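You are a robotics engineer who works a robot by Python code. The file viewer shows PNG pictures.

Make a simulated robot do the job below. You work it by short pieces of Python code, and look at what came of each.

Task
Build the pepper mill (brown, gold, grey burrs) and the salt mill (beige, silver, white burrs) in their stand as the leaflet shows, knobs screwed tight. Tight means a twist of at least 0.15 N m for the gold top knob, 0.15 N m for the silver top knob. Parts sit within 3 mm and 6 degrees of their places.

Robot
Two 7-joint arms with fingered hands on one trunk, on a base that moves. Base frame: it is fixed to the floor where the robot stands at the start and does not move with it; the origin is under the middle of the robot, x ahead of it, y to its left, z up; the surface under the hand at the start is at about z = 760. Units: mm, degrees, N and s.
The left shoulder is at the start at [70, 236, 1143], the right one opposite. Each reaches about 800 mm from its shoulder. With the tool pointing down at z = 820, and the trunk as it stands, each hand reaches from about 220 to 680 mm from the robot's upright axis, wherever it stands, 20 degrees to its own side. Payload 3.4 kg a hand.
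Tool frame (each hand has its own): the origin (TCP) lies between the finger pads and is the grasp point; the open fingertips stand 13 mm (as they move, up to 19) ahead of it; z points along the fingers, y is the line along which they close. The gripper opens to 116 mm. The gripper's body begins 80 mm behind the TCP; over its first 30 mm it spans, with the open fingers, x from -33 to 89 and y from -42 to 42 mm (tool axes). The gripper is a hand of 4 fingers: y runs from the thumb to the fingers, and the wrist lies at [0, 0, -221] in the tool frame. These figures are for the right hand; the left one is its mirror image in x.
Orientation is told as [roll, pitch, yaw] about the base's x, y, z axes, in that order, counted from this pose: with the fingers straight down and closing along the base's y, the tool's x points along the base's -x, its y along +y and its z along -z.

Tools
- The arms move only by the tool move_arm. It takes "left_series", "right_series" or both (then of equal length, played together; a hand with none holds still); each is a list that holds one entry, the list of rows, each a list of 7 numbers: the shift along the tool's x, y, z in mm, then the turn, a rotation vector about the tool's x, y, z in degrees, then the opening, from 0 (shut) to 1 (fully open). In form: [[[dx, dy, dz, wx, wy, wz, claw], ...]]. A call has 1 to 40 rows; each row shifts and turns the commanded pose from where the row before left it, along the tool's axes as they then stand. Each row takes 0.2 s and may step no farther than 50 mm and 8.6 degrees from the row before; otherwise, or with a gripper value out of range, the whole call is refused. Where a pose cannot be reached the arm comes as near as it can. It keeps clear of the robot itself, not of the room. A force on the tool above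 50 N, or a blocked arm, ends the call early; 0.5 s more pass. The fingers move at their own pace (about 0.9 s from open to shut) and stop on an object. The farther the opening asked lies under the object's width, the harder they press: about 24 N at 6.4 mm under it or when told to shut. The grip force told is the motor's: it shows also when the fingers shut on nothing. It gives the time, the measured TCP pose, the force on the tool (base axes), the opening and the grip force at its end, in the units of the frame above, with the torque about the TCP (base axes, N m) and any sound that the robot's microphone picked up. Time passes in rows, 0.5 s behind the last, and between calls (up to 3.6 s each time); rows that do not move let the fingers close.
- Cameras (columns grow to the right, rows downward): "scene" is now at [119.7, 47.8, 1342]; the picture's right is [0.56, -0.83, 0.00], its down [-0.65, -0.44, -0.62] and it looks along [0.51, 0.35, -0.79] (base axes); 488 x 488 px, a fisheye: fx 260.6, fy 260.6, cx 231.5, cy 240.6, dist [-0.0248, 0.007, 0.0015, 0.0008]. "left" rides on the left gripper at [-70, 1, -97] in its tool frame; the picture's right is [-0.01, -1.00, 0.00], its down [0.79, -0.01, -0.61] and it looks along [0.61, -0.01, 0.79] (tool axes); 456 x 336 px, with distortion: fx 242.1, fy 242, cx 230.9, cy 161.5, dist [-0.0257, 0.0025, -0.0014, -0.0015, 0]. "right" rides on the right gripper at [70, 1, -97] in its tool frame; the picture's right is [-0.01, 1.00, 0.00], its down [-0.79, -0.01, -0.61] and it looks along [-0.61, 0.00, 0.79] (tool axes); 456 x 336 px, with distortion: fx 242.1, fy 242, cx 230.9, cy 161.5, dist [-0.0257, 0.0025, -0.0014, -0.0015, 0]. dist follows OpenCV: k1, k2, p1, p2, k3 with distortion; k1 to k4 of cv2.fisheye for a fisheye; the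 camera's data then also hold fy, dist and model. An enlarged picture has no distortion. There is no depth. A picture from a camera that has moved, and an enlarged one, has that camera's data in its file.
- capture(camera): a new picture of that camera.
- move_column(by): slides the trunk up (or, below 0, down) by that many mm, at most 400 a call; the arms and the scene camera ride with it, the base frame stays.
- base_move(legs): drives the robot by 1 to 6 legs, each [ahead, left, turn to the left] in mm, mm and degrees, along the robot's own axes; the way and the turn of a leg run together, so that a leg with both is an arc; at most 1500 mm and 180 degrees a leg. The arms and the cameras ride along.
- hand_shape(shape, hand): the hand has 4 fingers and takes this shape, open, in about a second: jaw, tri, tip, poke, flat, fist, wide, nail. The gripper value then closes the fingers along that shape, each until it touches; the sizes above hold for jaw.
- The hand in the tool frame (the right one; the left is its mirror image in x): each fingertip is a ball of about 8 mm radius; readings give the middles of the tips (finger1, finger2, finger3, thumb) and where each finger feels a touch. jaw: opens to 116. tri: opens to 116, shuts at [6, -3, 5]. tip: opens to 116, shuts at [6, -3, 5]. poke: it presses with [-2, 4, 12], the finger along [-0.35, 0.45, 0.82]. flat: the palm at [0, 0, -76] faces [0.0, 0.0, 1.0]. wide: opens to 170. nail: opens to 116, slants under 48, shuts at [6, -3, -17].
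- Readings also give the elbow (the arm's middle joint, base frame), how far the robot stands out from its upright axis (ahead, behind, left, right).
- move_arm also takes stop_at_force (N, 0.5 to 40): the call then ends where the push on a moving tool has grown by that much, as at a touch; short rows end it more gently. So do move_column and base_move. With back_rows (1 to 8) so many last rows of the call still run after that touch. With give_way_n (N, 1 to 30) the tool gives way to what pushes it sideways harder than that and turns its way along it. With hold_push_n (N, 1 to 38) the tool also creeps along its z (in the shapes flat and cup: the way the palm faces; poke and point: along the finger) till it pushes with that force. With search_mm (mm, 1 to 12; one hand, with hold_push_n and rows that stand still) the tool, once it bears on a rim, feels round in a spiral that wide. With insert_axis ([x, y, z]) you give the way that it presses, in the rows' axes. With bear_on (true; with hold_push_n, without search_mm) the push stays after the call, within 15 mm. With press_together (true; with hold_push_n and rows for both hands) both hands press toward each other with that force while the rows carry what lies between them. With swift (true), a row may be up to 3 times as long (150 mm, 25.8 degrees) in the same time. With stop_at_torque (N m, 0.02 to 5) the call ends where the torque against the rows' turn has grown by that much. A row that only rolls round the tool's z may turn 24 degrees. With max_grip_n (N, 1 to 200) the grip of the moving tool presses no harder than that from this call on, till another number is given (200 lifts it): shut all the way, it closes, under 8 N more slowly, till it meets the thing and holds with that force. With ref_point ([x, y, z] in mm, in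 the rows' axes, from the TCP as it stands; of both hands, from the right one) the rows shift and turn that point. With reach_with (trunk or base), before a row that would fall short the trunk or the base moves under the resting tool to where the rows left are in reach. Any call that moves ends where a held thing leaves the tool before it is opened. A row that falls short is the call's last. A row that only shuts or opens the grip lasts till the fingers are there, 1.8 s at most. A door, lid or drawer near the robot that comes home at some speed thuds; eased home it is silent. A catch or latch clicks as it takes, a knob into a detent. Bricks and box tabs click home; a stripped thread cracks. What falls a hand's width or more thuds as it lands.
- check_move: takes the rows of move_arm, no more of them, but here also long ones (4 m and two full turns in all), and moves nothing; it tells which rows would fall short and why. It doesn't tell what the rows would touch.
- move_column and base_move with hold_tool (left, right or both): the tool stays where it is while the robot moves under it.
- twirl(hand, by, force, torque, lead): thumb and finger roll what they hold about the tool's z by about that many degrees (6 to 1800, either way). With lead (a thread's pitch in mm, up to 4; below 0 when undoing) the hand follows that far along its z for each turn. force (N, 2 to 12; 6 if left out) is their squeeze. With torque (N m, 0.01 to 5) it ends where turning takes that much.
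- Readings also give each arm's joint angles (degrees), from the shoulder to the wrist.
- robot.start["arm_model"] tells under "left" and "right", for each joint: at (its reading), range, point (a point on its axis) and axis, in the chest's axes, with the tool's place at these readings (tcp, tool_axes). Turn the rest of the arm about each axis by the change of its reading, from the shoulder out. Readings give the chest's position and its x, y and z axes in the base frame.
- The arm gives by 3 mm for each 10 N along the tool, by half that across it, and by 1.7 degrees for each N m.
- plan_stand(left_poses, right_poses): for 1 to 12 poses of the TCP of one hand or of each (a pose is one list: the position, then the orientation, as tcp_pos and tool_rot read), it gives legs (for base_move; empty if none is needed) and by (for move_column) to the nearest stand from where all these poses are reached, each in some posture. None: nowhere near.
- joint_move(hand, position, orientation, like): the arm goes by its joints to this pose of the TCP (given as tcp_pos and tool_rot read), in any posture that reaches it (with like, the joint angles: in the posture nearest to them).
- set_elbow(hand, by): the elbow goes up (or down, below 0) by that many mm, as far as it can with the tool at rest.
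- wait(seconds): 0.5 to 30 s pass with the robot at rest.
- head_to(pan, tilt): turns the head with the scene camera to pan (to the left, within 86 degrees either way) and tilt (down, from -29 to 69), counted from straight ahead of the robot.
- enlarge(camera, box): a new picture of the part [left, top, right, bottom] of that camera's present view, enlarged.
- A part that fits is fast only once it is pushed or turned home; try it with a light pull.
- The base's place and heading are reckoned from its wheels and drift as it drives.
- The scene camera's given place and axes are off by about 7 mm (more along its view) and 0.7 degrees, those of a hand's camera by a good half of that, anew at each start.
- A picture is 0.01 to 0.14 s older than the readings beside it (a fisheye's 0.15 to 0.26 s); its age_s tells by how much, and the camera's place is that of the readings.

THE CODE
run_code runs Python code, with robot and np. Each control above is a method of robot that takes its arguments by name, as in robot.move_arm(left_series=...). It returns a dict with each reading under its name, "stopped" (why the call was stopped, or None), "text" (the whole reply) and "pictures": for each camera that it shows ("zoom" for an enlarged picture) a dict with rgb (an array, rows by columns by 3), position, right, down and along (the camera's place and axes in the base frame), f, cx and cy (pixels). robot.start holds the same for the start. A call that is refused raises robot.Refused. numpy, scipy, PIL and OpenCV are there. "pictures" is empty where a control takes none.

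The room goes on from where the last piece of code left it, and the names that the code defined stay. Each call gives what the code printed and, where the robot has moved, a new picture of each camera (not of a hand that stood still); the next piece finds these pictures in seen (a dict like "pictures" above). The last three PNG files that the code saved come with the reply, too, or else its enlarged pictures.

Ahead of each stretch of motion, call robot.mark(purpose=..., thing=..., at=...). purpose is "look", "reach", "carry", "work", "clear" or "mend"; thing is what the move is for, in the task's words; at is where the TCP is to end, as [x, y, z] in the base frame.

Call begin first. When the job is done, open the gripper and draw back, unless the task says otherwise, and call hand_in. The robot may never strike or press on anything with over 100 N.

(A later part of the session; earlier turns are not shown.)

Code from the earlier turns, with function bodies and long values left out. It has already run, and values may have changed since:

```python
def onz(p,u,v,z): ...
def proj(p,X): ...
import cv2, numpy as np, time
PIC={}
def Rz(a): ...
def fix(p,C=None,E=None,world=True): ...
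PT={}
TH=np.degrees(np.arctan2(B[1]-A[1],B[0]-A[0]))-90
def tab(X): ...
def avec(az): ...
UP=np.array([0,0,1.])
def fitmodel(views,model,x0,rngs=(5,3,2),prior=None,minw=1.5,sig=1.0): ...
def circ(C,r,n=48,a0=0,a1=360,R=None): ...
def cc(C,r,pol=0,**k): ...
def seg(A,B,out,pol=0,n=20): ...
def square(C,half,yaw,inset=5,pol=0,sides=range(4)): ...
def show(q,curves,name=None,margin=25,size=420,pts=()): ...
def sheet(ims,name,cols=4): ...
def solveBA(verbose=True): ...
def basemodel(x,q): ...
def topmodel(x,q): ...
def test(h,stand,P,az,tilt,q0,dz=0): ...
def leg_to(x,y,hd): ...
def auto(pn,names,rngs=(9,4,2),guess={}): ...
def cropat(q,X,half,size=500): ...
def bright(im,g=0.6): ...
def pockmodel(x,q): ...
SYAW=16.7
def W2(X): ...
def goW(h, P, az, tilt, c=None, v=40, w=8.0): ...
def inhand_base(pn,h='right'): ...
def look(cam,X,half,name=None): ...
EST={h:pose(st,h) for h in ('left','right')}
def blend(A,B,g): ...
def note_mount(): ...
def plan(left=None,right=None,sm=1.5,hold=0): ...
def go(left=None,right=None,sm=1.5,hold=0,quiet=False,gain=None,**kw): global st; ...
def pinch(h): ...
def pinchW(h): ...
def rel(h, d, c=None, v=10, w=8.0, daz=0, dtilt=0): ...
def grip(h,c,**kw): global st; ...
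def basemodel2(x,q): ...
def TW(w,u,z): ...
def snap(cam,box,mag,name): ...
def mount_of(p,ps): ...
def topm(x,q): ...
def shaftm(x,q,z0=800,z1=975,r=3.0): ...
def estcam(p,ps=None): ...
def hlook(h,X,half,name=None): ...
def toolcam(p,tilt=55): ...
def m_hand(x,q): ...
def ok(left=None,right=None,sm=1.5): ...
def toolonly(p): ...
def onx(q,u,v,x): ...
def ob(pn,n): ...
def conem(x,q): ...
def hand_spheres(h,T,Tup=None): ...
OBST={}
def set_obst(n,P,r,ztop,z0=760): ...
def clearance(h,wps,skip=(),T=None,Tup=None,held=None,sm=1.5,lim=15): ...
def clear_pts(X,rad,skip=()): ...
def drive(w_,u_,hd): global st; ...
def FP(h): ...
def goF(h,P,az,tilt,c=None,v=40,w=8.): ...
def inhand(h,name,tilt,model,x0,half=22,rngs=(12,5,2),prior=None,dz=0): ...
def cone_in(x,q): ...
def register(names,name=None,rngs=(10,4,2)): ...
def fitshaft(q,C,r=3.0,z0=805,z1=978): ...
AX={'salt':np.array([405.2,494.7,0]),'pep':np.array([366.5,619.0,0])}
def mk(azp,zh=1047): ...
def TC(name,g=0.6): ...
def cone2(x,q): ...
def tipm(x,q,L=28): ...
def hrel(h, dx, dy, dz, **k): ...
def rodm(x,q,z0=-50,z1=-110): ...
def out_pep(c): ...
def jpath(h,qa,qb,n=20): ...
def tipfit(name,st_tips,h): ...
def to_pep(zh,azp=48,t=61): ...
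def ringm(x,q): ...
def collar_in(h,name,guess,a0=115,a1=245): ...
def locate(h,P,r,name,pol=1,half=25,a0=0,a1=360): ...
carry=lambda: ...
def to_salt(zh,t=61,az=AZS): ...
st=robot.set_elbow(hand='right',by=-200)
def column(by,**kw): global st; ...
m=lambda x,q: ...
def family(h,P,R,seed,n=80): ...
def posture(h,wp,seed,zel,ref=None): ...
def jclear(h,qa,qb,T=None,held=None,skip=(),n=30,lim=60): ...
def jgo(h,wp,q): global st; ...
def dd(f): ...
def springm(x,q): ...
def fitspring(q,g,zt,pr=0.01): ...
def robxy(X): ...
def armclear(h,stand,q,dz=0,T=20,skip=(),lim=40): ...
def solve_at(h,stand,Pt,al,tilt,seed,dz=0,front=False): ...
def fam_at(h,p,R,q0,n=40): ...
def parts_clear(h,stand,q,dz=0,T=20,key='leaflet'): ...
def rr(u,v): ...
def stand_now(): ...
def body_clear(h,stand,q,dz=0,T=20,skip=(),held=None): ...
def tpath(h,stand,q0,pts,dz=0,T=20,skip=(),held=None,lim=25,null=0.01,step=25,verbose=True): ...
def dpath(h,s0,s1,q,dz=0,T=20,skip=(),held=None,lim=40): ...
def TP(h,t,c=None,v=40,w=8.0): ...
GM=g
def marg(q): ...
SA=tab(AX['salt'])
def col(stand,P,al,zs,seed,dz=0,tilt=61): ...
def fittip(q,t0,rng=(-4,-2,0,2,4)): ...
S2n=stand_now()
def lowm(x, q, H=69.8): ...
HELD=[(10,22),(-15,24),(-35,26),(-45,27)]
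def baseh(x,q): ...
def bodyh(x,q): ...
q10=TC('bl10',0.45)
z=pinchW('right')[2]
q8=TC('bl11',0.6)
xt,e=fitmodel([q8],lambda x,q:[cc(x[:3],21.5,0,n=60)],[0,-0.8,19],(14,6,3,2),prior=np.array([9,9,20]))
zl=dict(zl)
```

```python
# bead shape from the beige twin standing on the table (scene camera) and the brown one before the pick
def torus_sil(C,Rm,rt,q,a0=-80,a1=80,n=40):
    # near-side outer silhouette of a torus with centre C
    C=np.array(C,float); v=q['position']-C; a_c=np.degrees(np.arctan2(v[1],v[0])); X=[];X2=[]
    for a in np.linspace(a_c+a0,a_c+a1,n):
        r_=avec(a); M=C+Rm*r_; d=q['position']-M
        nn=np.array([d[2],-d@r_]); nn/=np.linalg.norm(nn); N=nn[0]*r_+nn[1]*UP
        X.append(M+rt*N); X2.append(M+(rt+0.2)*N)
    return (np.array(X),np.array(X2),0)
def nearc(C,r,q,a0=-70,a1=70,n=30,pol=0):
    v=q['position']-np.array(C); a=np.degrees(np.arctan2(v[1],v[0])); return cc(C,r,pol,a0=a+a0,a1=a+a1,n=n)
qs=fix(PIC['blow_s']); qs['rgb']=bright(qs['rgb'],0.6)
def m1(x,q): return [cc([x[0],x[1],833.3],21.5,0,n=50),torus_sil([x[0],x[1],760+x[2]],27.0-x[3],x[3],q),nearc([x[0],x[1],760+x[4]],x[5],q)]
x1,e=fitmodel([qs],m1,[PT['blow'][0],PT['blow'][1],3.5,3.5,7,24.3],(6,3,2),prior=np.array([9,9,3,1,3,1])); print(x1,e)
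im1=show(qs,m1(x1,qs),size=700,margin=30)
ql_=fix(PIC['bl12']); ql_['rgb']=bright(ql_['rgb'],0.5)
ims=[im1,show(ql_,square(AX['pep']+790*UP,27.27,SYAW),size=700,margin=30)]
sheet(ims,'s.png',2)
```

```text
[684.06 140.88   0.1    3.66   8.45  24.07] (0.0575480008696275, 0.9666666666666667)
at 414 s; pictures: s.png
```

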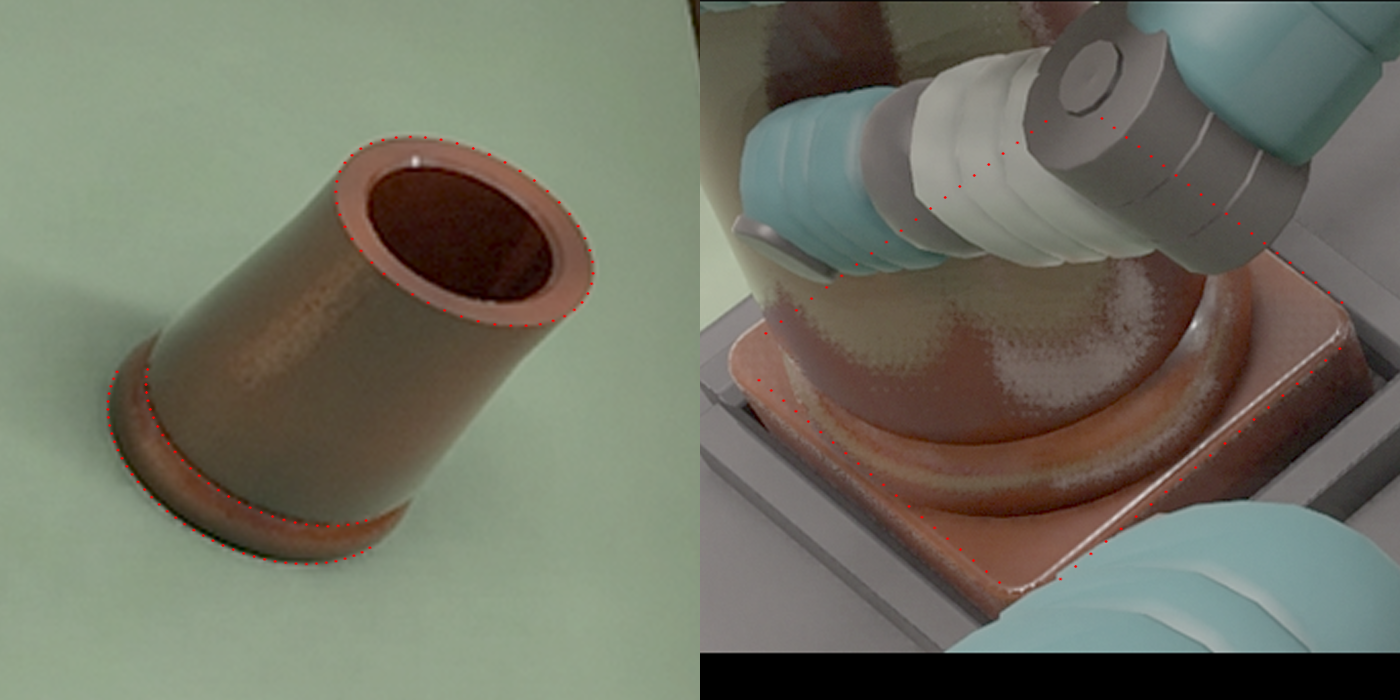

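```python
pts={'right_edge':[(1200,453),(1300,366),(1100,535)],'left':[(760,397),(900,505),(985,575)],'farleft':[(745,333),(755,326)],'farright':[(1290,266),(1335,302)]}
cur=square(AX['pep']+790*UP,27.27,SYAW)
c=np.vstack([proj(ql_,k[0]) for k in cur]); lo=c.min(0)-30; hi=c.max(0)+30; mid=(lo+hi)/2; hw=(hi-lo).max()/2; s_=700/(2*hw)
def back(u,v): return (np.array([u-700,v])-350)/s_+mid
for k,v in pts.items():
    print(k,[((onz(ql_,*back(*p),790)-AX['pep'])@Rz(SYAW))[:2].round(1).tolist() for p in v])
def bm(x,q): return square([x[0],x[1],790],x[2],x[3],inset=6)
def cm(x,q): return [nearc([x[0],x[1],x[2]],x[3],q,-45,75,n=40)]
xc,e=fitmodel([ql_],cm,[AX['pep'][0]-1,AX['pep'][1]+2,800,24.07],(14,6,3,2),prior=np.array([9,9,0.01,0.05])); print(xc,e,((xc[:3]-AX['pep'])@Rz(SYAW)).round(1))
v=ql_['position']-AX['pep']-790*UP; print(v@Rz(SYAW))
show(ql_,cm(xc,ql_),'s.png',size=700,margin=130);
```

```text
right_edge [[-26.2, -0.6], [-25.6, -17.3], [-26.1, 15.1]]
left [[20.1, 28.8], [-5.0, 27.9], [-20.3, 27.7]]
farleft [[29.1, 23.9], [29.0, 22.4]]
farright [[-13.3, -26.9], [-21.7, -26.8]]
[368.73 620.72 800.    24.08] (0.18472014297409026, 1.0) [  2.6   1.  800. ]
[-243.34   84.9   276.92]
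at 414 s; pictures: s.png
```

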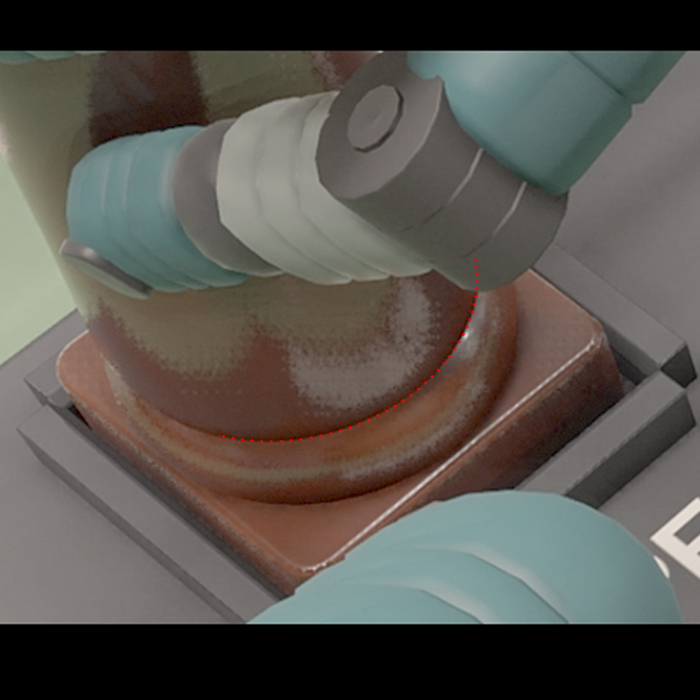

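```python
qs=fix(PIC['ylow_s']); qs['rgb']=bright(qs['rgb'],0.8)
def m1(x,q): return [cc([x[0],x[1],833.3],x[6],0,n=50),torus_sil([x[0],x[1],760+x[2]],27.0-x[3],x[3],q,-88,88),nearc([x[0],x[1],760+x[4]],x[5],q)]
x1,e=fitmodel([qs],m1,[PT['ylow'][0],PT['ylow'][1],1.5,3.5,8,24.1,21.5],(6,3,2),prior=np.array([9,9,3,1,3,1,1])); print(x1,e)
v=qs['position']-PT['ylow']+73*UP; print('el',np.degrees(np.arctan2(v[2],np.hypot(*v[:2]))))
im1=show(qs,m1(x1,qs),size=700,margin=30)
def m2_(x,q): return [torus_sil([xc[0],xc[1],800-x[0]],x[2]-x[1],x[1],q,-40,95)]
x2,e=fitmodel([ql_],m2_,[7,3.6,27],(10,5,2),prior=np.array([5,2,1])); print(x2,e)
sheet([im1,show(ql_,m2_(x2,ql_),size=700,margin=100)],'s.png',2)
print([k for k in PIC if 'ylow' in k or 'blow' in k], len(PIC))
```

```text
[874.24 162.7   -0.28   3.41   8.92  24.38  21.52] (0.0660890215284344, 0.9166666666666666)
el 36.9745825814075
[ 8.24  3.37 27.51] (0.3662403765233601, 0.5833333333333334)
['blow_s', 'ylow_s'] 106
at 414 s; pictures: s.png
```

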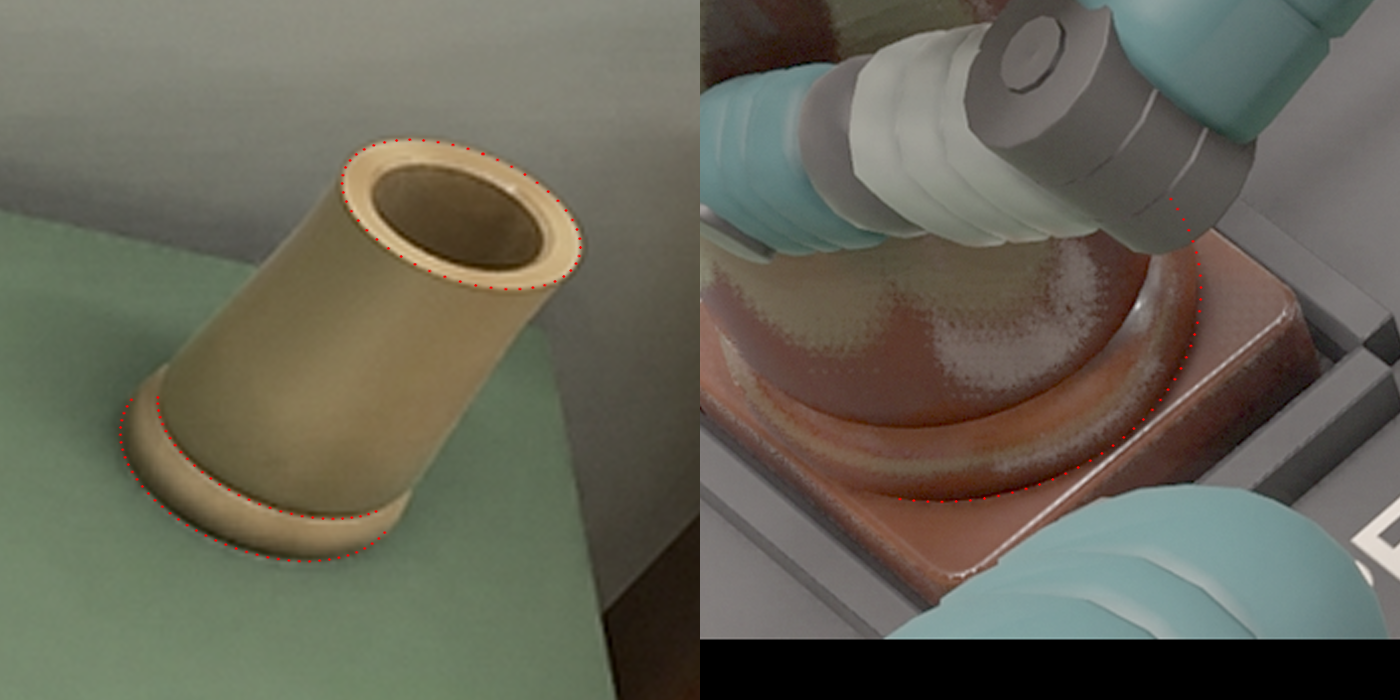

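```python
set_obst('peplow',AX['pep'],23,866); set_obst('pepfoot',AX['pep'],27.5,801)
qR=st['right_joint angles']; Y_=tab(PT['ylow']); pe=tab(pinchW('right'))
Pth=[(pe[0]-3,pe[1]-4,885,50,61),(197,632,1015,50,61),(255,500,1030,43,61),(345,300,995,24,61),(465,115,905,-3,61),(Y_[0]-22,Y_[1]+4,851,-10,61)]
q_=tpath('right',S2n,qR,Pth+[(Y_[0],Y_[1],815,-10,61)],T=35,skip=('pepspring','pepcone'),lim=30)
robot.mark(purpose='clear',thing='brown lower body',at=[float(v) for v in TP('right',Pth[1])['p']])
grip('right',0.47)
hlook('right',pinchW('right')-15*UP,50,'bl13'); q8=TC('bl13',0.6)
xt,e=fitmodel([q8],lambda x,q:[cc(x[:3],21.5,0,n=60)],[0,-0.8,18],(14,6,3,2),prior=np.array([9,9,20])); print(xt,e,'top z',xt[2]+pinchW('right')[2])
show(q8,[cc(xt,21.5)],'s.png',size=600,margin=140)
wr=[TP('right',Pth[0],0.47,v=20)]+[TP('right',t,0.47,v=45) for t in Pth[1:-1]]+[TP('right',Pth[-1],0.47,v=22)]
d=clearance('right',wr,skip=('pepspring','pepcone'),lim=30); ok(right=wr)
```

```text
[208, 646, 885, 50, 61] [46, 6, -69, 94, 5, -57, 136] err 0 elb [58, 203, 959]
   [197, 632, 1015, 50, 61] [54, 3, -59, 105, 16, -75, 129] err 0 elb [81, 220, 994]
   [255, 500, 1030, 43, 61] [48, 22, -46, 120, 24, -78, 125] err 0 elb [82, 123, 984]
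   [345, 300, 995, 24, 61] [29, 47, -24, 124, 28, -69, 125] err 0 elb [22, -4, 985]
   [465, 115, 905, -3, 61] [22, 44, -14, 95, 13, -55, 129] err 0 elb [6, 0, 966]
   [539, 67, 851, -10, 61] [36, 34, -16, 63, 6, -40, 125] err 0 elb [51, 53, 972]
   [561, 63, 815, -10, 61] [43, 29, -17, 45, 3, -30, 123] err 0 elb [73, 81, 984]
   clear {'ylow': (4, 6.0), 'pepshaft': (24, -0.5), 'peplow': (4, -0.5), 'nbtable': (12, 6.0)}
right [365.6 626.6 866.8] az,tilt,roll [67.57 60.8   0.1 ] F [0.5, 0.5, -0.4] T [0.03, -0.01, 0.01] gap 53.1 grip 0.0 q [44, 6, -71, 90, 2, -52, 139] elb [352.2, 145.7, 950.2]
t 415.9 stopped: None ["right joints allow a turn about the tool's z of: [60.0, -360.0]"]
[[18.6, 34.4, 4.0], [-18.6, 34.4, 4.7], [-19.3, -35.1, 5.5], [19.4, -35.4, 5.2]]
[-1.11 -0.96 18.48] (0.1114428321640974, 0.9824561403508771) top z 866.452992281496
right clearance {'peplow': (4.0, 0.0), 'ylow': (18.1, 25.0), 'pepshaft': (21.5, 0.0), 'nbtable': (23.8, 25.0)} of 25
25 rows: every row is in reach
at 416 s; pictures: scene, right, s.png
```

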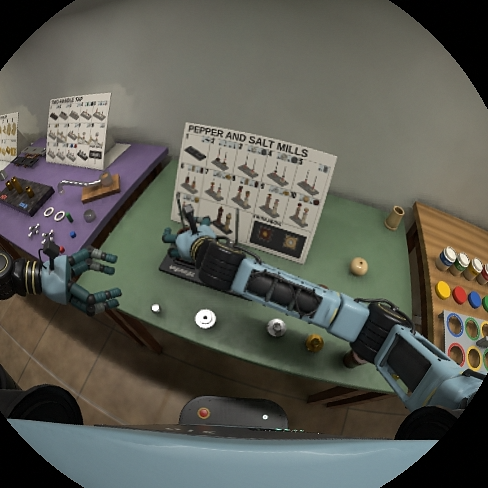

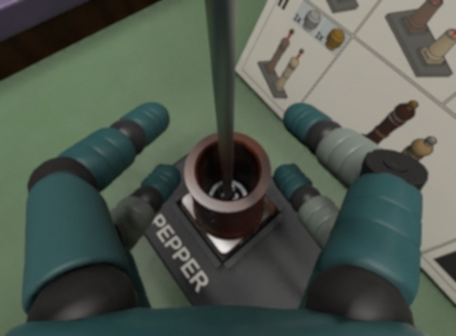

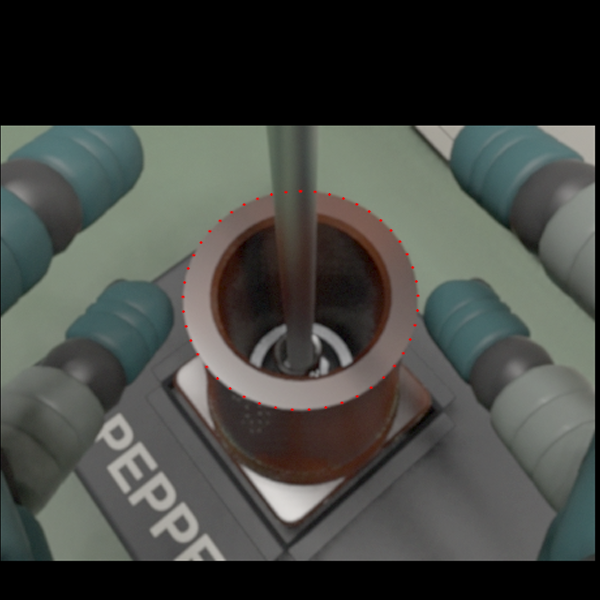

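```python
robot.mark(purpose='reach',thing='beige lower body',at=[float(v) for v in TP('right',(Y_[0],Y_[1],815,-10,61))['p']])
go(right=wr)
hlook('right',PT['ylow']-35*UP,50,'yl2'); q=TC('yl2',0.8)
def lowm(x,q,H=73.0):
    return [cc(x[:3],x[3],0,n=60), cc([x[4],x[5],x[2]-H],x[6],0,a0=115,a1=245,n=40)]
c0=(PT['ylow']-pinchW('right'))@Rz(-10+TH); print(c0)
x,e=fitmodel([q],lowm,[c0[0],c0[1],c0[2],21.5,c0[0],c0[1],27.3],(25,10,4,2),prior=np.array([9,9,9,0.02,9,9,1])); print(x,e)
im1=show(q,lowm(x,q),size=600,margin=40)
zl=look('left',AX['pep']+822*UP,60,'bl14')
zl=dict(zl); zl['rgb']=bright(zl['rgb'],0.55)
sheet([im1,show(zl,[circ(AX['pep']+866.3*UP,21.5,n=24),circ(AX['pep']+793.5*UP,27,n=24)],size=600,margin=60)],'s.png',2)
```

```text
right meas-cmd [ 1.26  0.84 -1.94] [0.07 0.21 0.27]
right [858.7 167.2 868.1] az,tilt,roll [ 7.93 60.8  -0.1 ] F [0.3, 0.6, -0.4] T [0.02, 0.01, 0.02] gap 53.7 grip 0.0 q [40, 43, -32, 65, 11, -40, 138] elb [407.6, -20.2, 996.0]
t 422.0 stopped: None ["right joints allow a turn about the tool's z of: [220.0, -360.0]"]
[ 21.71  -0.46 -16.77]
[ 19.79  -2.43 -14.96  21.5   21.47  -2.47  27.67] (0.10012239500544534, 0.98)
at 422 s; pictures: scene, right, s.png
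```

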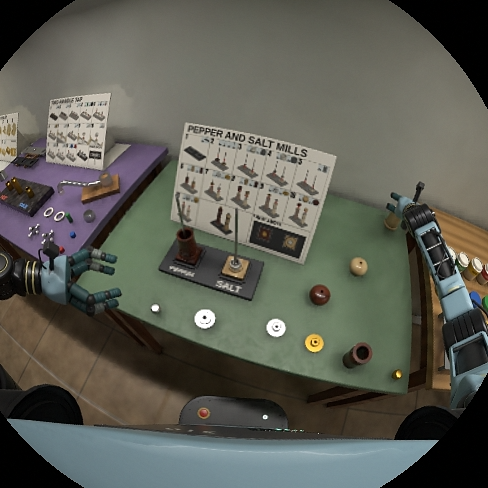

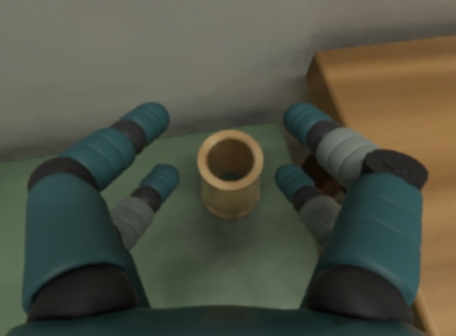

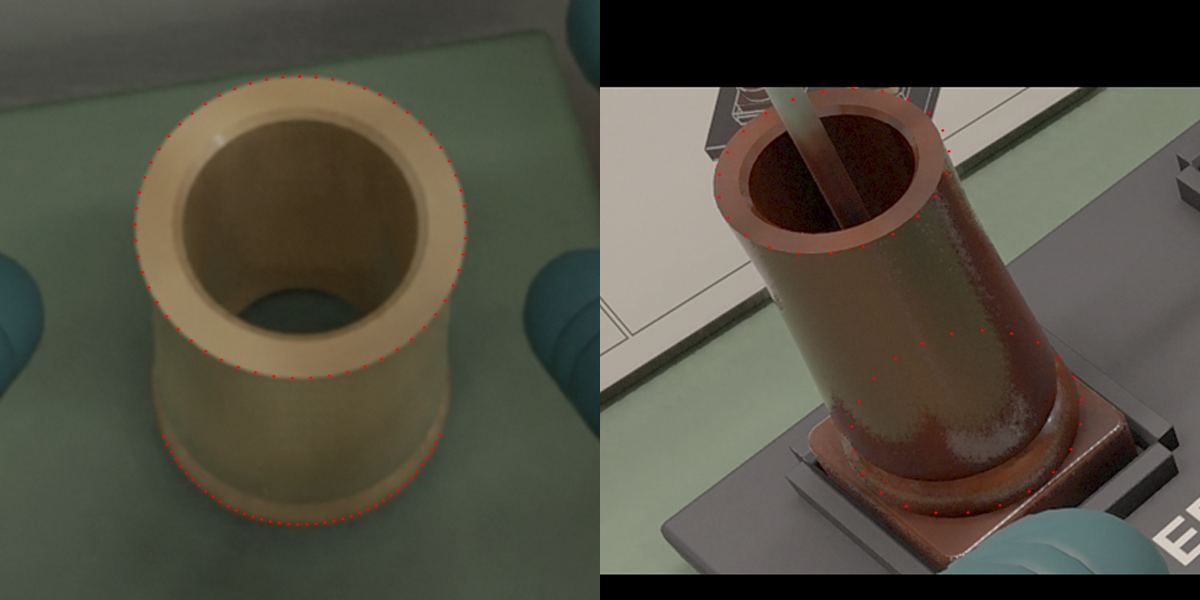

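```python
go(right=[hrel('right',15,-1.9,-18,v=20),hrel('right',19.6,-1.9,-33,v=12)],stop_at_force=3)
print(pinchW('right'))
hlook('right',pinchW('right')-15*UP,50,'yl3'); q=TC('yl3',0.8)
x,e=fitmodel([q],lowm,[0.3,-0.5,18,21.5,0.3,-0.5,27.3],(14,6,3,2),prior=np.array([9,9,9,0.02,9,9,0.1])); print(x,e)
show(q,lowm(x,q),'s.png',size=600,margin=90,pts=[np.zeros(3)]);
qR=st['right_joint angles']; b_=tab(pinchW('right'))
Pc=[(b_[0]-2,b_[1]+1,855,-10,61),(490,130,935,0,61),(345,310,1035,25,61),(SA[0]+18,SA[1]-45,1080,43,61),(SA[0],SA[1],1068,45,61)]
q_=tpath('right',S2n,qR,Pc+[(SA[0],SA[1],950,45,61),(SA[0],SA[1],848,45,61)],T=27,skip=('ylow','ylowfoot','saltspring','saltcone','saltbase','stand'),held=HELD,lim=30)
```

```text
right meas-cmd [-0.35  1.96 -0.37] [0.03 0.11 0.14]
right [877.4 169.5 835.7] az,tilt,roll [ 7.93 60.8  -0.1 ] F [0.0, 0.3, 0.3] T [0.02, -0.04, 0.04] gap 53.7 grip 0.0 q [44, 37, -33, 50, 9, -31, 136] elb [415.1, 10.5, 999.0]
t 424.2 stopped: None ["right joints allow a turn about the tool's z of: [220.0, -360.0]"]
[871.74 161.58 816.95]
[ 0.78 -1.49 17.8  21.5   1.53 -1.58 27.31] (0.12364680000091019, 0.96)
   [556, 64, 855, -10, 61] [45, 38, -32, 55, 12, -37, 133] err 0 elb [71, 45, 1003]
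   [490, 130, 935, 0, 61] [35, 49, -26, 90, 21, -53, 130] err 0 elb [36, -8, 1004]
   [345, 310, 1035, 25, 61] [38, 47, -26, 124, 33, -74, 125] err 0 elb [45, 4, 1003]
   [229, 474, 1080, 43, 61] [53, 24, -41, 128, 30, -88, 127] err 0 elb [95, 117, 1004]
   [211, 519, 1068, 45, 61] [54, 17, -47, 124, 25, -87, 129] err 0 elb [95, 151, 1001]
   [211, 519, 950, 45, 61] [37, 24, -55, 123, 11, -71, 130] err 0 elb [48, 111, 947]
   [211, 519, 848, 45, 61] [25, 25, -57, 115, -1, -55, 131] err 0 elb [5, 95, 916]
   clear {'saltshaft': (-28, 4.6), 'table': (5, -0.5), 'nbtable': (17, -0.5)}
at 424 s; pictures: scene, right, s.png
```

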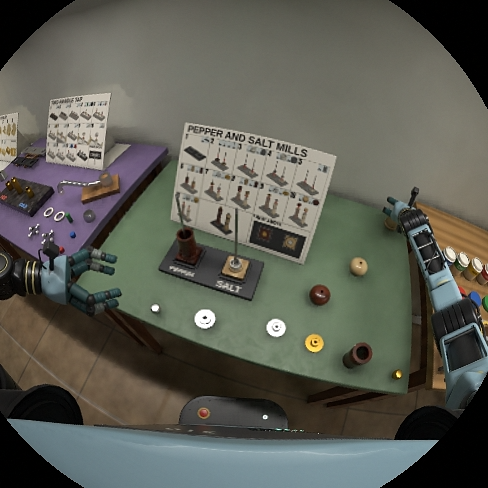

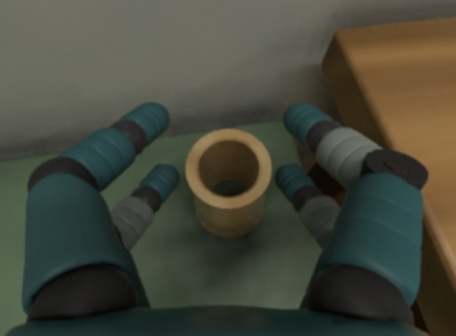

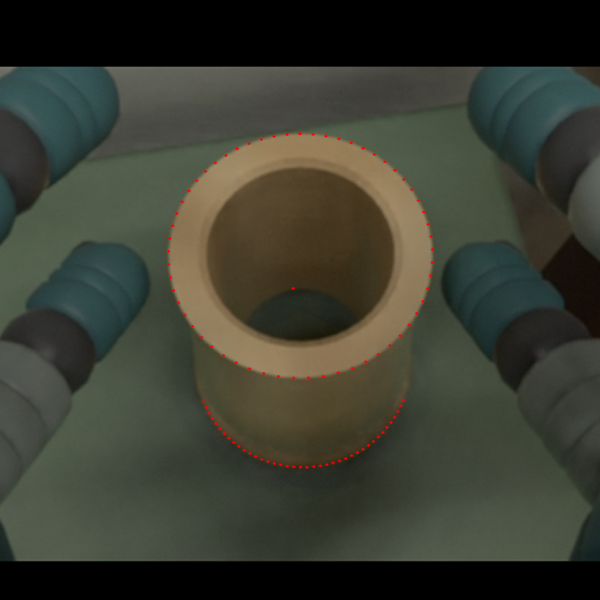

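```python
grip('right',0.2,max_grip_n=8)
hlook('right',pinchW('right')-15*UP,50,'yl4'); q=TC('yl4',0.8)
x,e=fitmodel([q],lowm,[0.3,-0.8,18,21.5,1,-0.8,27.3],(10,4,2),prior=np.array([9,9,5,0.02,9,9,0.1])); print(x,e)
show(q,lowm(x,q),'s.png',size=600,margin=90,pts=[np.zeros(3)]);
if e[1]>0.7 and abs(x[0]-x[4])<2.5 and st['right_grasp_force']>5:
    robot.mark(purpose='carry',thing='beige lower body',at=[float(v) for v in TP('right',(SA[0],SA[1],848,45,61))['p']])
    go(right=[TP('right',Pc[0],v=18)]+[TP('right',t,v=40) for t in Pc[1:-1]]+[TP('right',Pc[-1],v=18)])
    OBST.pop('ylow',None); OBST.pop('ylowfoot',None)
    hlook('right',pinchW('right')-15*UP,55,'yl5'); q=TC('yl5',0.7)
    x,e=fitmodel([q],lowm,x,(14,5,2),prior=np.array([9,9,5,0.02,9,9,0.1])); print(x,e)
    t0=(AX['salt']+800*UP-pinchW('right'))@Rz(45+TH); print(t0)
    show(q,lowm(x,q)+[circ(t0,17.8,n=24)],'s2.png',size=800,margin=90,pts=[np.zeros(3)]);
```

```text
right [877.5 169.4 835.5] az,tilt,roll [ 7.93 60.8  -0.1 ] F [0.0, 0.7, -0.5] T [-0.01, 0.0, 0.02] gap 33.7 grip 8.6 q [44, 37, -33, 50, 9, -31, 136] elb [415.1, 10.5, 999.0]
t 429.4 stopped: None ['right_touch: [-, [-18.9, 23.0, 5.0], [-18.4, -23.2, 3.7], -]', "right joints allow a turn about the tool's z of: [220.0, -360.0]"]
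[[19.1, 15.9, 1.6], [-19.0, 29.3, 5.4], [-19.9, -28.1, 5.4], [18.6, -19.0, 2.4]]
[ 0.02 -0.65 18.   21.5   0.78 -0.54 27.32] (0.15304366802906832, 0.95)
right meas-cmd [0.01 2.52 0.86] [ 0.02 -0.17 -0.07]
right [ 405.8  503.5 1087.9] az,tilt,roll [62.46 61.1   0.14] F [0.3, -0.4, -0.5] T [0.02, 0.0, 0.0] gap 33.6 grip 7.9 q [60, 22, -53, 125, 28, -86, 135] elb [426.1, 105.1, 1021.6]
t 435.9 stopped: None ['right_touch: [-, [-18.3, 23.7, 5.5], [-19.2, -22.2, 4.3], -]', "right joints allow a turn about the tool's z of: [70.0, -360.0]"]
[ 0.13 -0.77 17.68 21.5   0.97 -0.73 27.3 ] (0.20725930065581855, 0.96)
[  -1.14   -0.55 -268.42]
at 437 s; pictures: scene, right, s.png, s2.png
```

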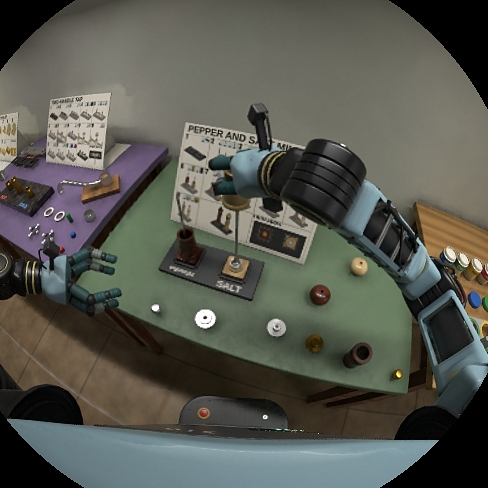

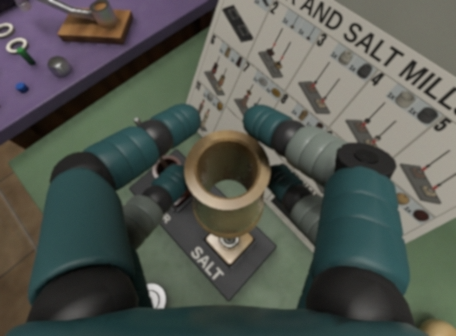

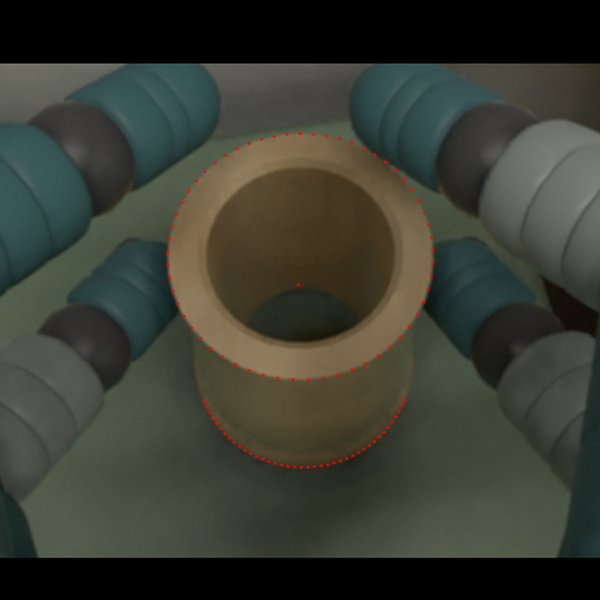

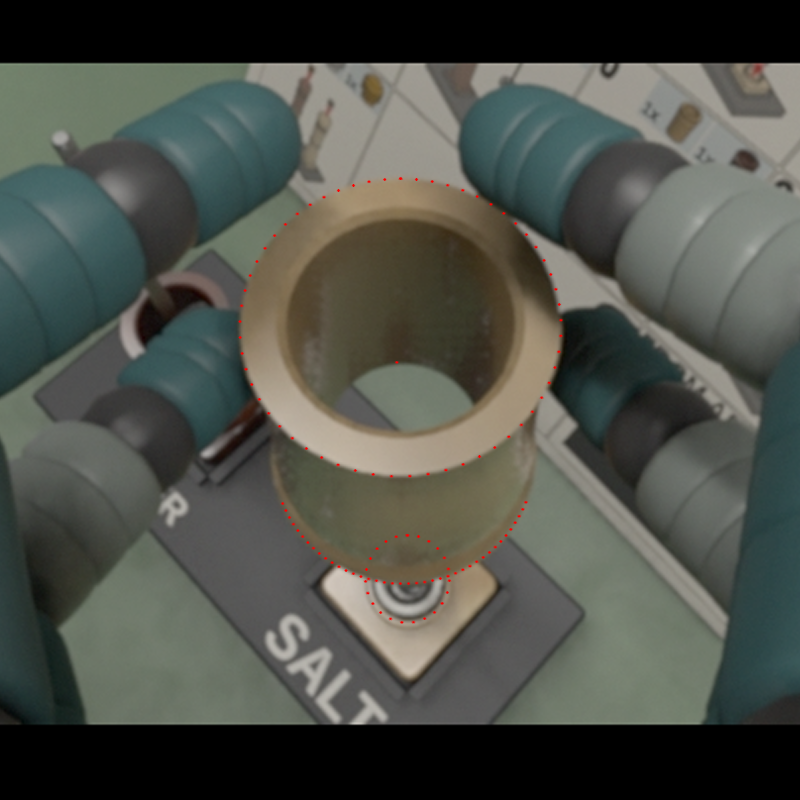

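```python
xb=x.copy()
go(right=[hrel('right',-1.5,0,-38,v=25),hrel('right',-1.5,0,890-pinchW('right')[2],v=35),hrel('right',-1.5,0,870-pinchW('right')[2],v=18)])
print(pinchW('right'))
hlook('right',pinchW('right')-50*UP,55,'yl6'); q=TC('yl6',0.8)
dz0=-pinchW('right')[2]; yaw0=SYAW-45-TH
xq,e=fitmodel([q],baseh,[0.5,-0.7,yaw0,27.3,0],(20,8,3,2),prior=np.array([9,9,3,0.3,0.7])); print(xq,e)
xf,e=fitmodel([q],lowm,xb,(8,3,2),prior=np.array([9,9,5,0.02,9,9,0.1])); print(xf,e)
show(q,baseh(xq,q)+lowm(xf,q),'s2.png',size=1000,margin=40);
```

```text
right meas-cmd [ 0.6   1.29 -1.95] [ 0.01 -0.09 -0.03]
right [405.7 502.2 887.1] az,tilt,roll [62.46 61.1   0.14] F [0.2, 0.6, -0.2] T [0.04, 0.02, -0.01] gap 33.6 grip 8.2 q [37, 30, -67, 118, 1, -59, 142] elb [378.8, 34.6, 949.6]
t 442.0 stopped: None ['right_touch: [-, [-18.4, 22.4, 5.7], [-19.0, -22.0, 4.6], -]', "right joints allow a turn about the tool's z of: [80.0, -360.0]"]
[404.86 495.29 869.02]
[ -5.11  -1.64 -45.29  24.34  -0.01] (0.12115477202572468, 0.8)
[ 0.2  -0.85 17.63 21.5   0.78 -0.81 27.31] (0.17549066298116273, 0.9468085106382979)
at 443 s; pictures: scene, right, s2.png
```

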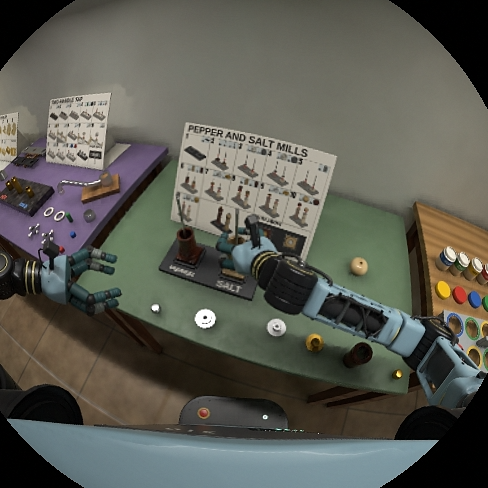

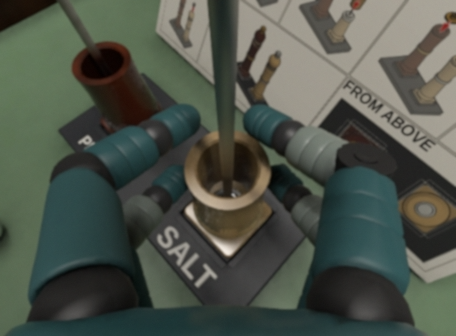

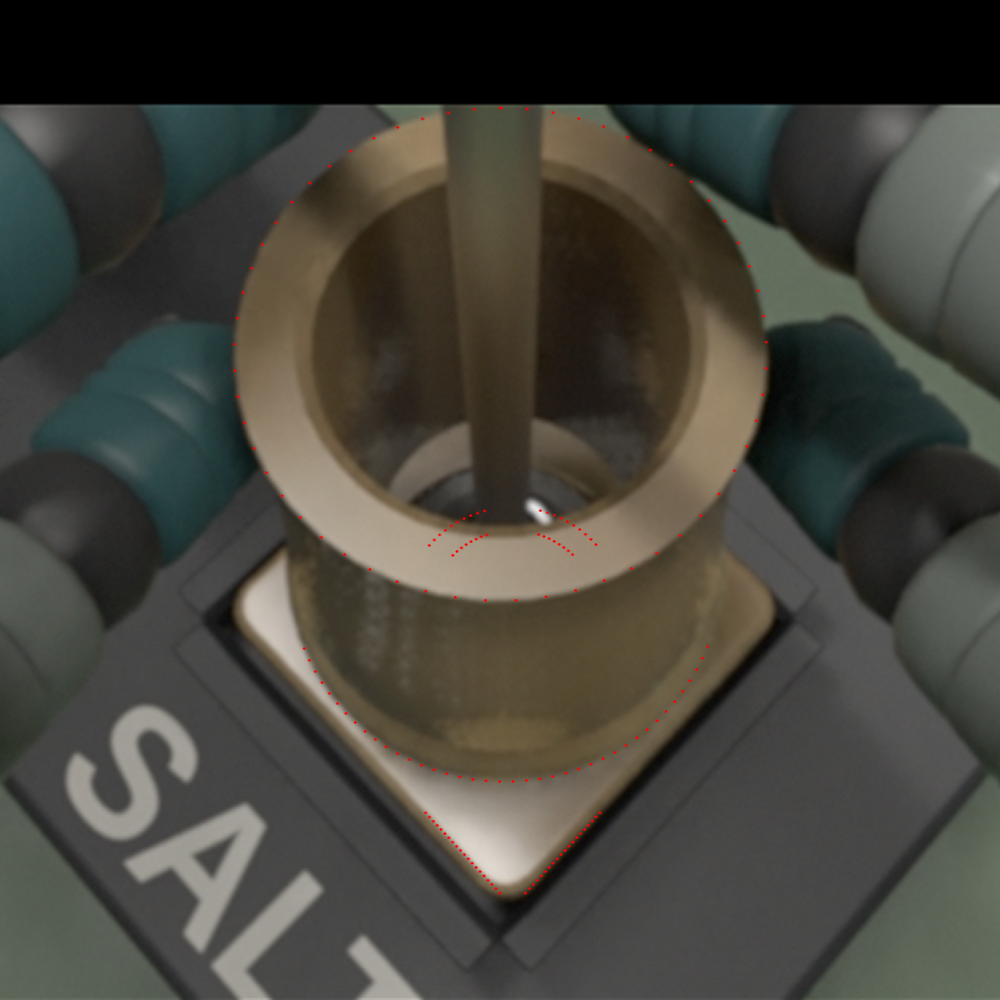

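```python
def baseo(x,q):
    cx,cy,yaw,half=x; o=[]
    for k in range(4):
        a=avec(yaw+90*k); b=avec(yaw+90*k+90); m_=np.array([cx,cy,789.5+dz0])+a*half
        sg=1 if b[0]<0 else -1
        if a[0]<0:
            o.append(seg(m_+sg*b*10,m_+sg*b*23,a,-1,14)); o.append(seg(m_-sg*b*15,m_-sg*b*23,a,-1,10))
        else:
            o.append(seg(m_+sg*b*19,m_+sg*b*24,a,-1,12))
    return o
xq,e=fitmodel([q],baseo,[0,-1,yaw0,28],(12,6,3,2),prior=np.array([9,9,3,2])); print(xq,e)
xs_,e=fitmodel([q],lambda x,q:rodm(x,q,z0=25,z1=-30),[0.3,-0.3,0],(10,4,2),prior=np.array([1.0,9,2])); print(xs_,e)
show(q,baseo(xq,q)+lowm(xf,q)+rodm(xs_,q,z0=25,z1=-30)+[cc([xq[0],xq[1],806+dz0],14.7,n=40)],'s2.png',size=1000,margin=40);
```

```text
[  0.1   -1.54 -45.11  28.04] (0.14183590263392246, 0.8333333333333334)
[-0.94 -0.66  0.09] (0.4172271649548865, 0.98)
at 443 s; pictures: s2.png
```

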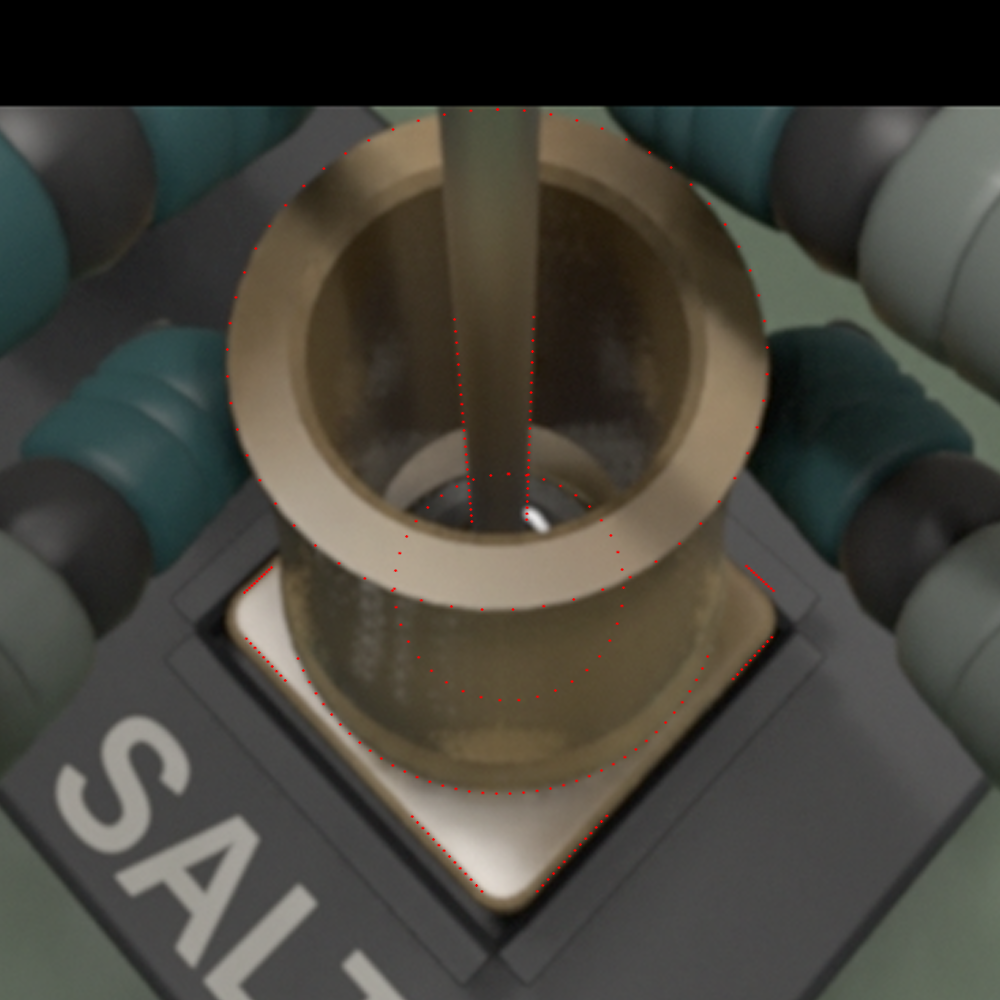

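```python
z=pinchW('right')[2]
go(right=[hrel('right',-0.4,0,860-z,v=12),hrel('right',-0.4,0,843.5-z,v=6)],stop_at_force=3)
print(pinchW('right'),st['right_fingertips'])
hlook('right',pinchW('right')-15*UP,50,'yl7'); q8=TC('yl7',0.8)
xt,e=fitmodel([q8],lambda x,q:[cc(x[:3],21.5,0,n=60)],[0.2,-0.8,18],(14,6,3,2),prior=np.array([9,9,20])); print(xt,e,'top z',xt[2]+pinchW('right')[2])
zl=look('left',AX['salt']+800*UP,45,'yl8')
zl=dict(zl); zl['rgb']=bright(zl['rgb'],0.7)
sheet([show(q8,[cc(xt,21.5)],size=650,margin=140),show(zl,square(AX['salt']+790*UP,27.3,SYAW)+[circ(AX['salt']+801*UP,24.1,n=24)],size=650,margin=60)],'s.png',2)
```

```text
right meas-cmd [-1.12 -1.   -0.  ] [ 0.01 -0.04 -0.02]
right [404.1 500.2 867.5] az,tilt,roll [62.46 61.1   0.14] F [0.1, 0.1, 0.4] T [0.03, -0.02, 0.04] gap 33.6 grip 7.7 q [35, 30, -67, 116, -1, -57, 143] elb [370.1, 29.4, 941.3]
t 447.1 stopped: stopped in row 6 (right hand): the force on the tool changed by as much as was asked; the commanded pose now lies on the row's line, as far along as the tool got ['right_touch: [-, [-18.1, 22.6, 4.7], [-18.3, -22.1, 4.1], -]', "right joints allow a turn about the tool's z of: [90.0, -360.0]", "stopped in row 6 (right hand): the force on the tool changed by as much as was asked; the commanded pose now lies on the row's line, as far along as the tool got"]
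[404.39 494.69 848.45] [[19.1, 15.9, 1.6], [-19.0, 29.3, 5.4], [-19.0, -26.1, 3.6], [18.6, -19.0, 2.4]]
[ 0.37 -0.89 17.73] (0.16820049303386186, 0.9821428571428571) top z 866.1806176380853
at 449 s; pictures: scene, right, s.png
```

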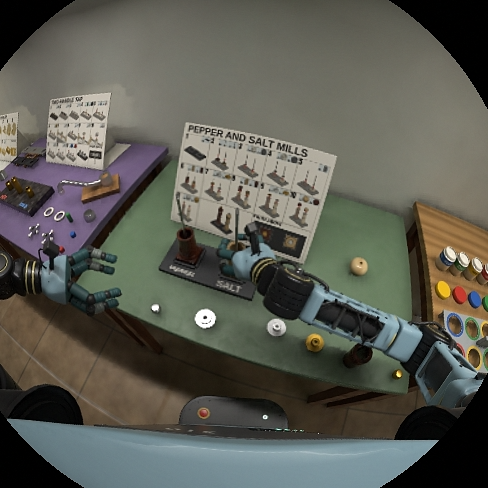

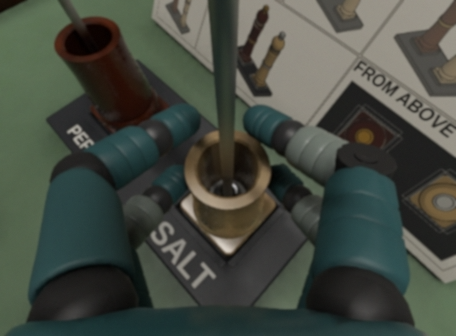

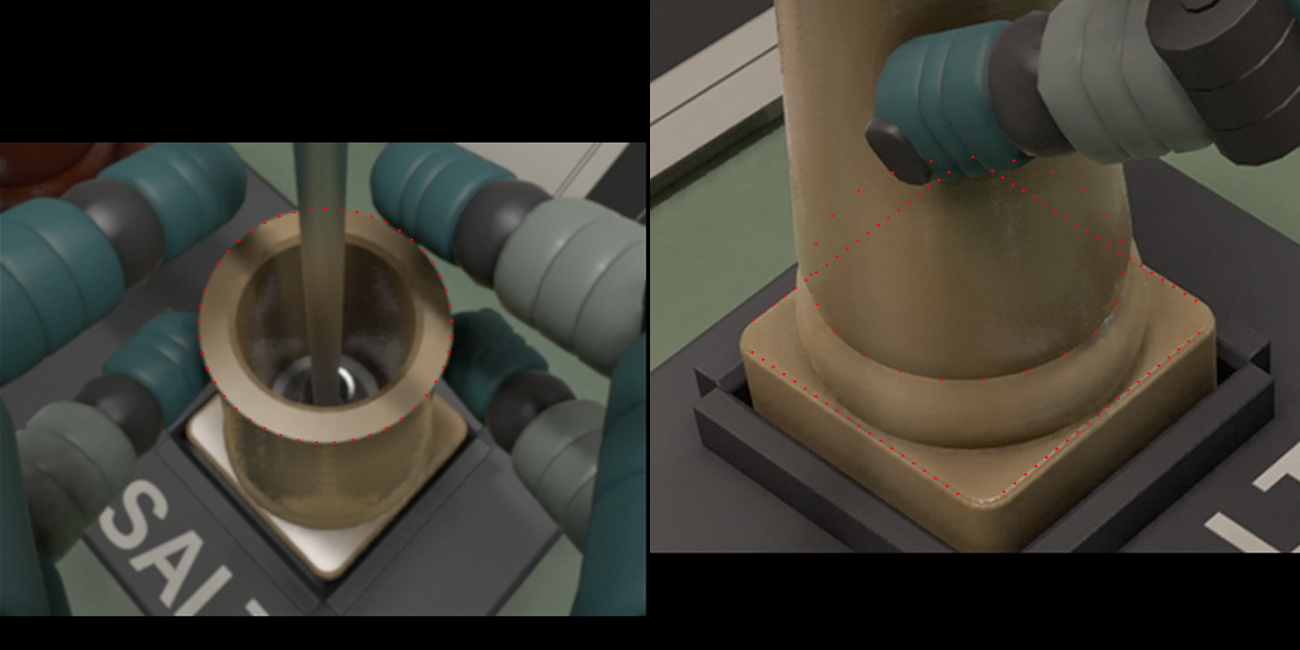

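```python
robot.mark(purpose='clear',thing='beige lower body',at=[float(v) for v in EST['right'][0]+40*UP])
grip('right',0.47)
set_obst('saltlow',AX['salt'],23,866); set_obst('saltfoot',AX['salt'],27.5,801)
zl=look('left',PT['smid']-8*UP,32,'sm_l'); zs=look('scene',PT['smid']-8*UP,32,'sm_s')
g1=fix(PIC['gma']) if False else estcam(PIC['gma'])
ims=[]
for q_,P_,g in ((zl,PT['smid'],0.7),(zs,PT['smid'],1.2),(g1,GM,0.7)):
    q_=dict(q_); q_['rgb']=bright(q_['rgb'],g)
    ims.append(show(q_,[circ(P_,5.1,n=8),circ(np.r_[P_[:2],760],22,n=8)],size=520,margin=60))
sheet(ims,'s.png',3)
```

```text
right [404.2 500.2 867.4] az,tilt,roll [62.46 61.1   0.14] F [0.4, 0.2, 0.2] T [0.04, 0.02, 0.0] gap 54.5 grip 0.0 q [35, 30, -67, 116, -1, -57, 143] elb [370.1, 29.4, 941.3]
t 451.2 stopped: None ["right joints allow a turn about the tool's z of: [90.0, -360.0]"]
[[19.0, 35.0, 3.8], [-19.0, 35.6, 3.9], [-19.0, -34.7, 4.3], [18.9, -35.2, 3.4]]
at 451 s; pictures: scene, right, s.png
```

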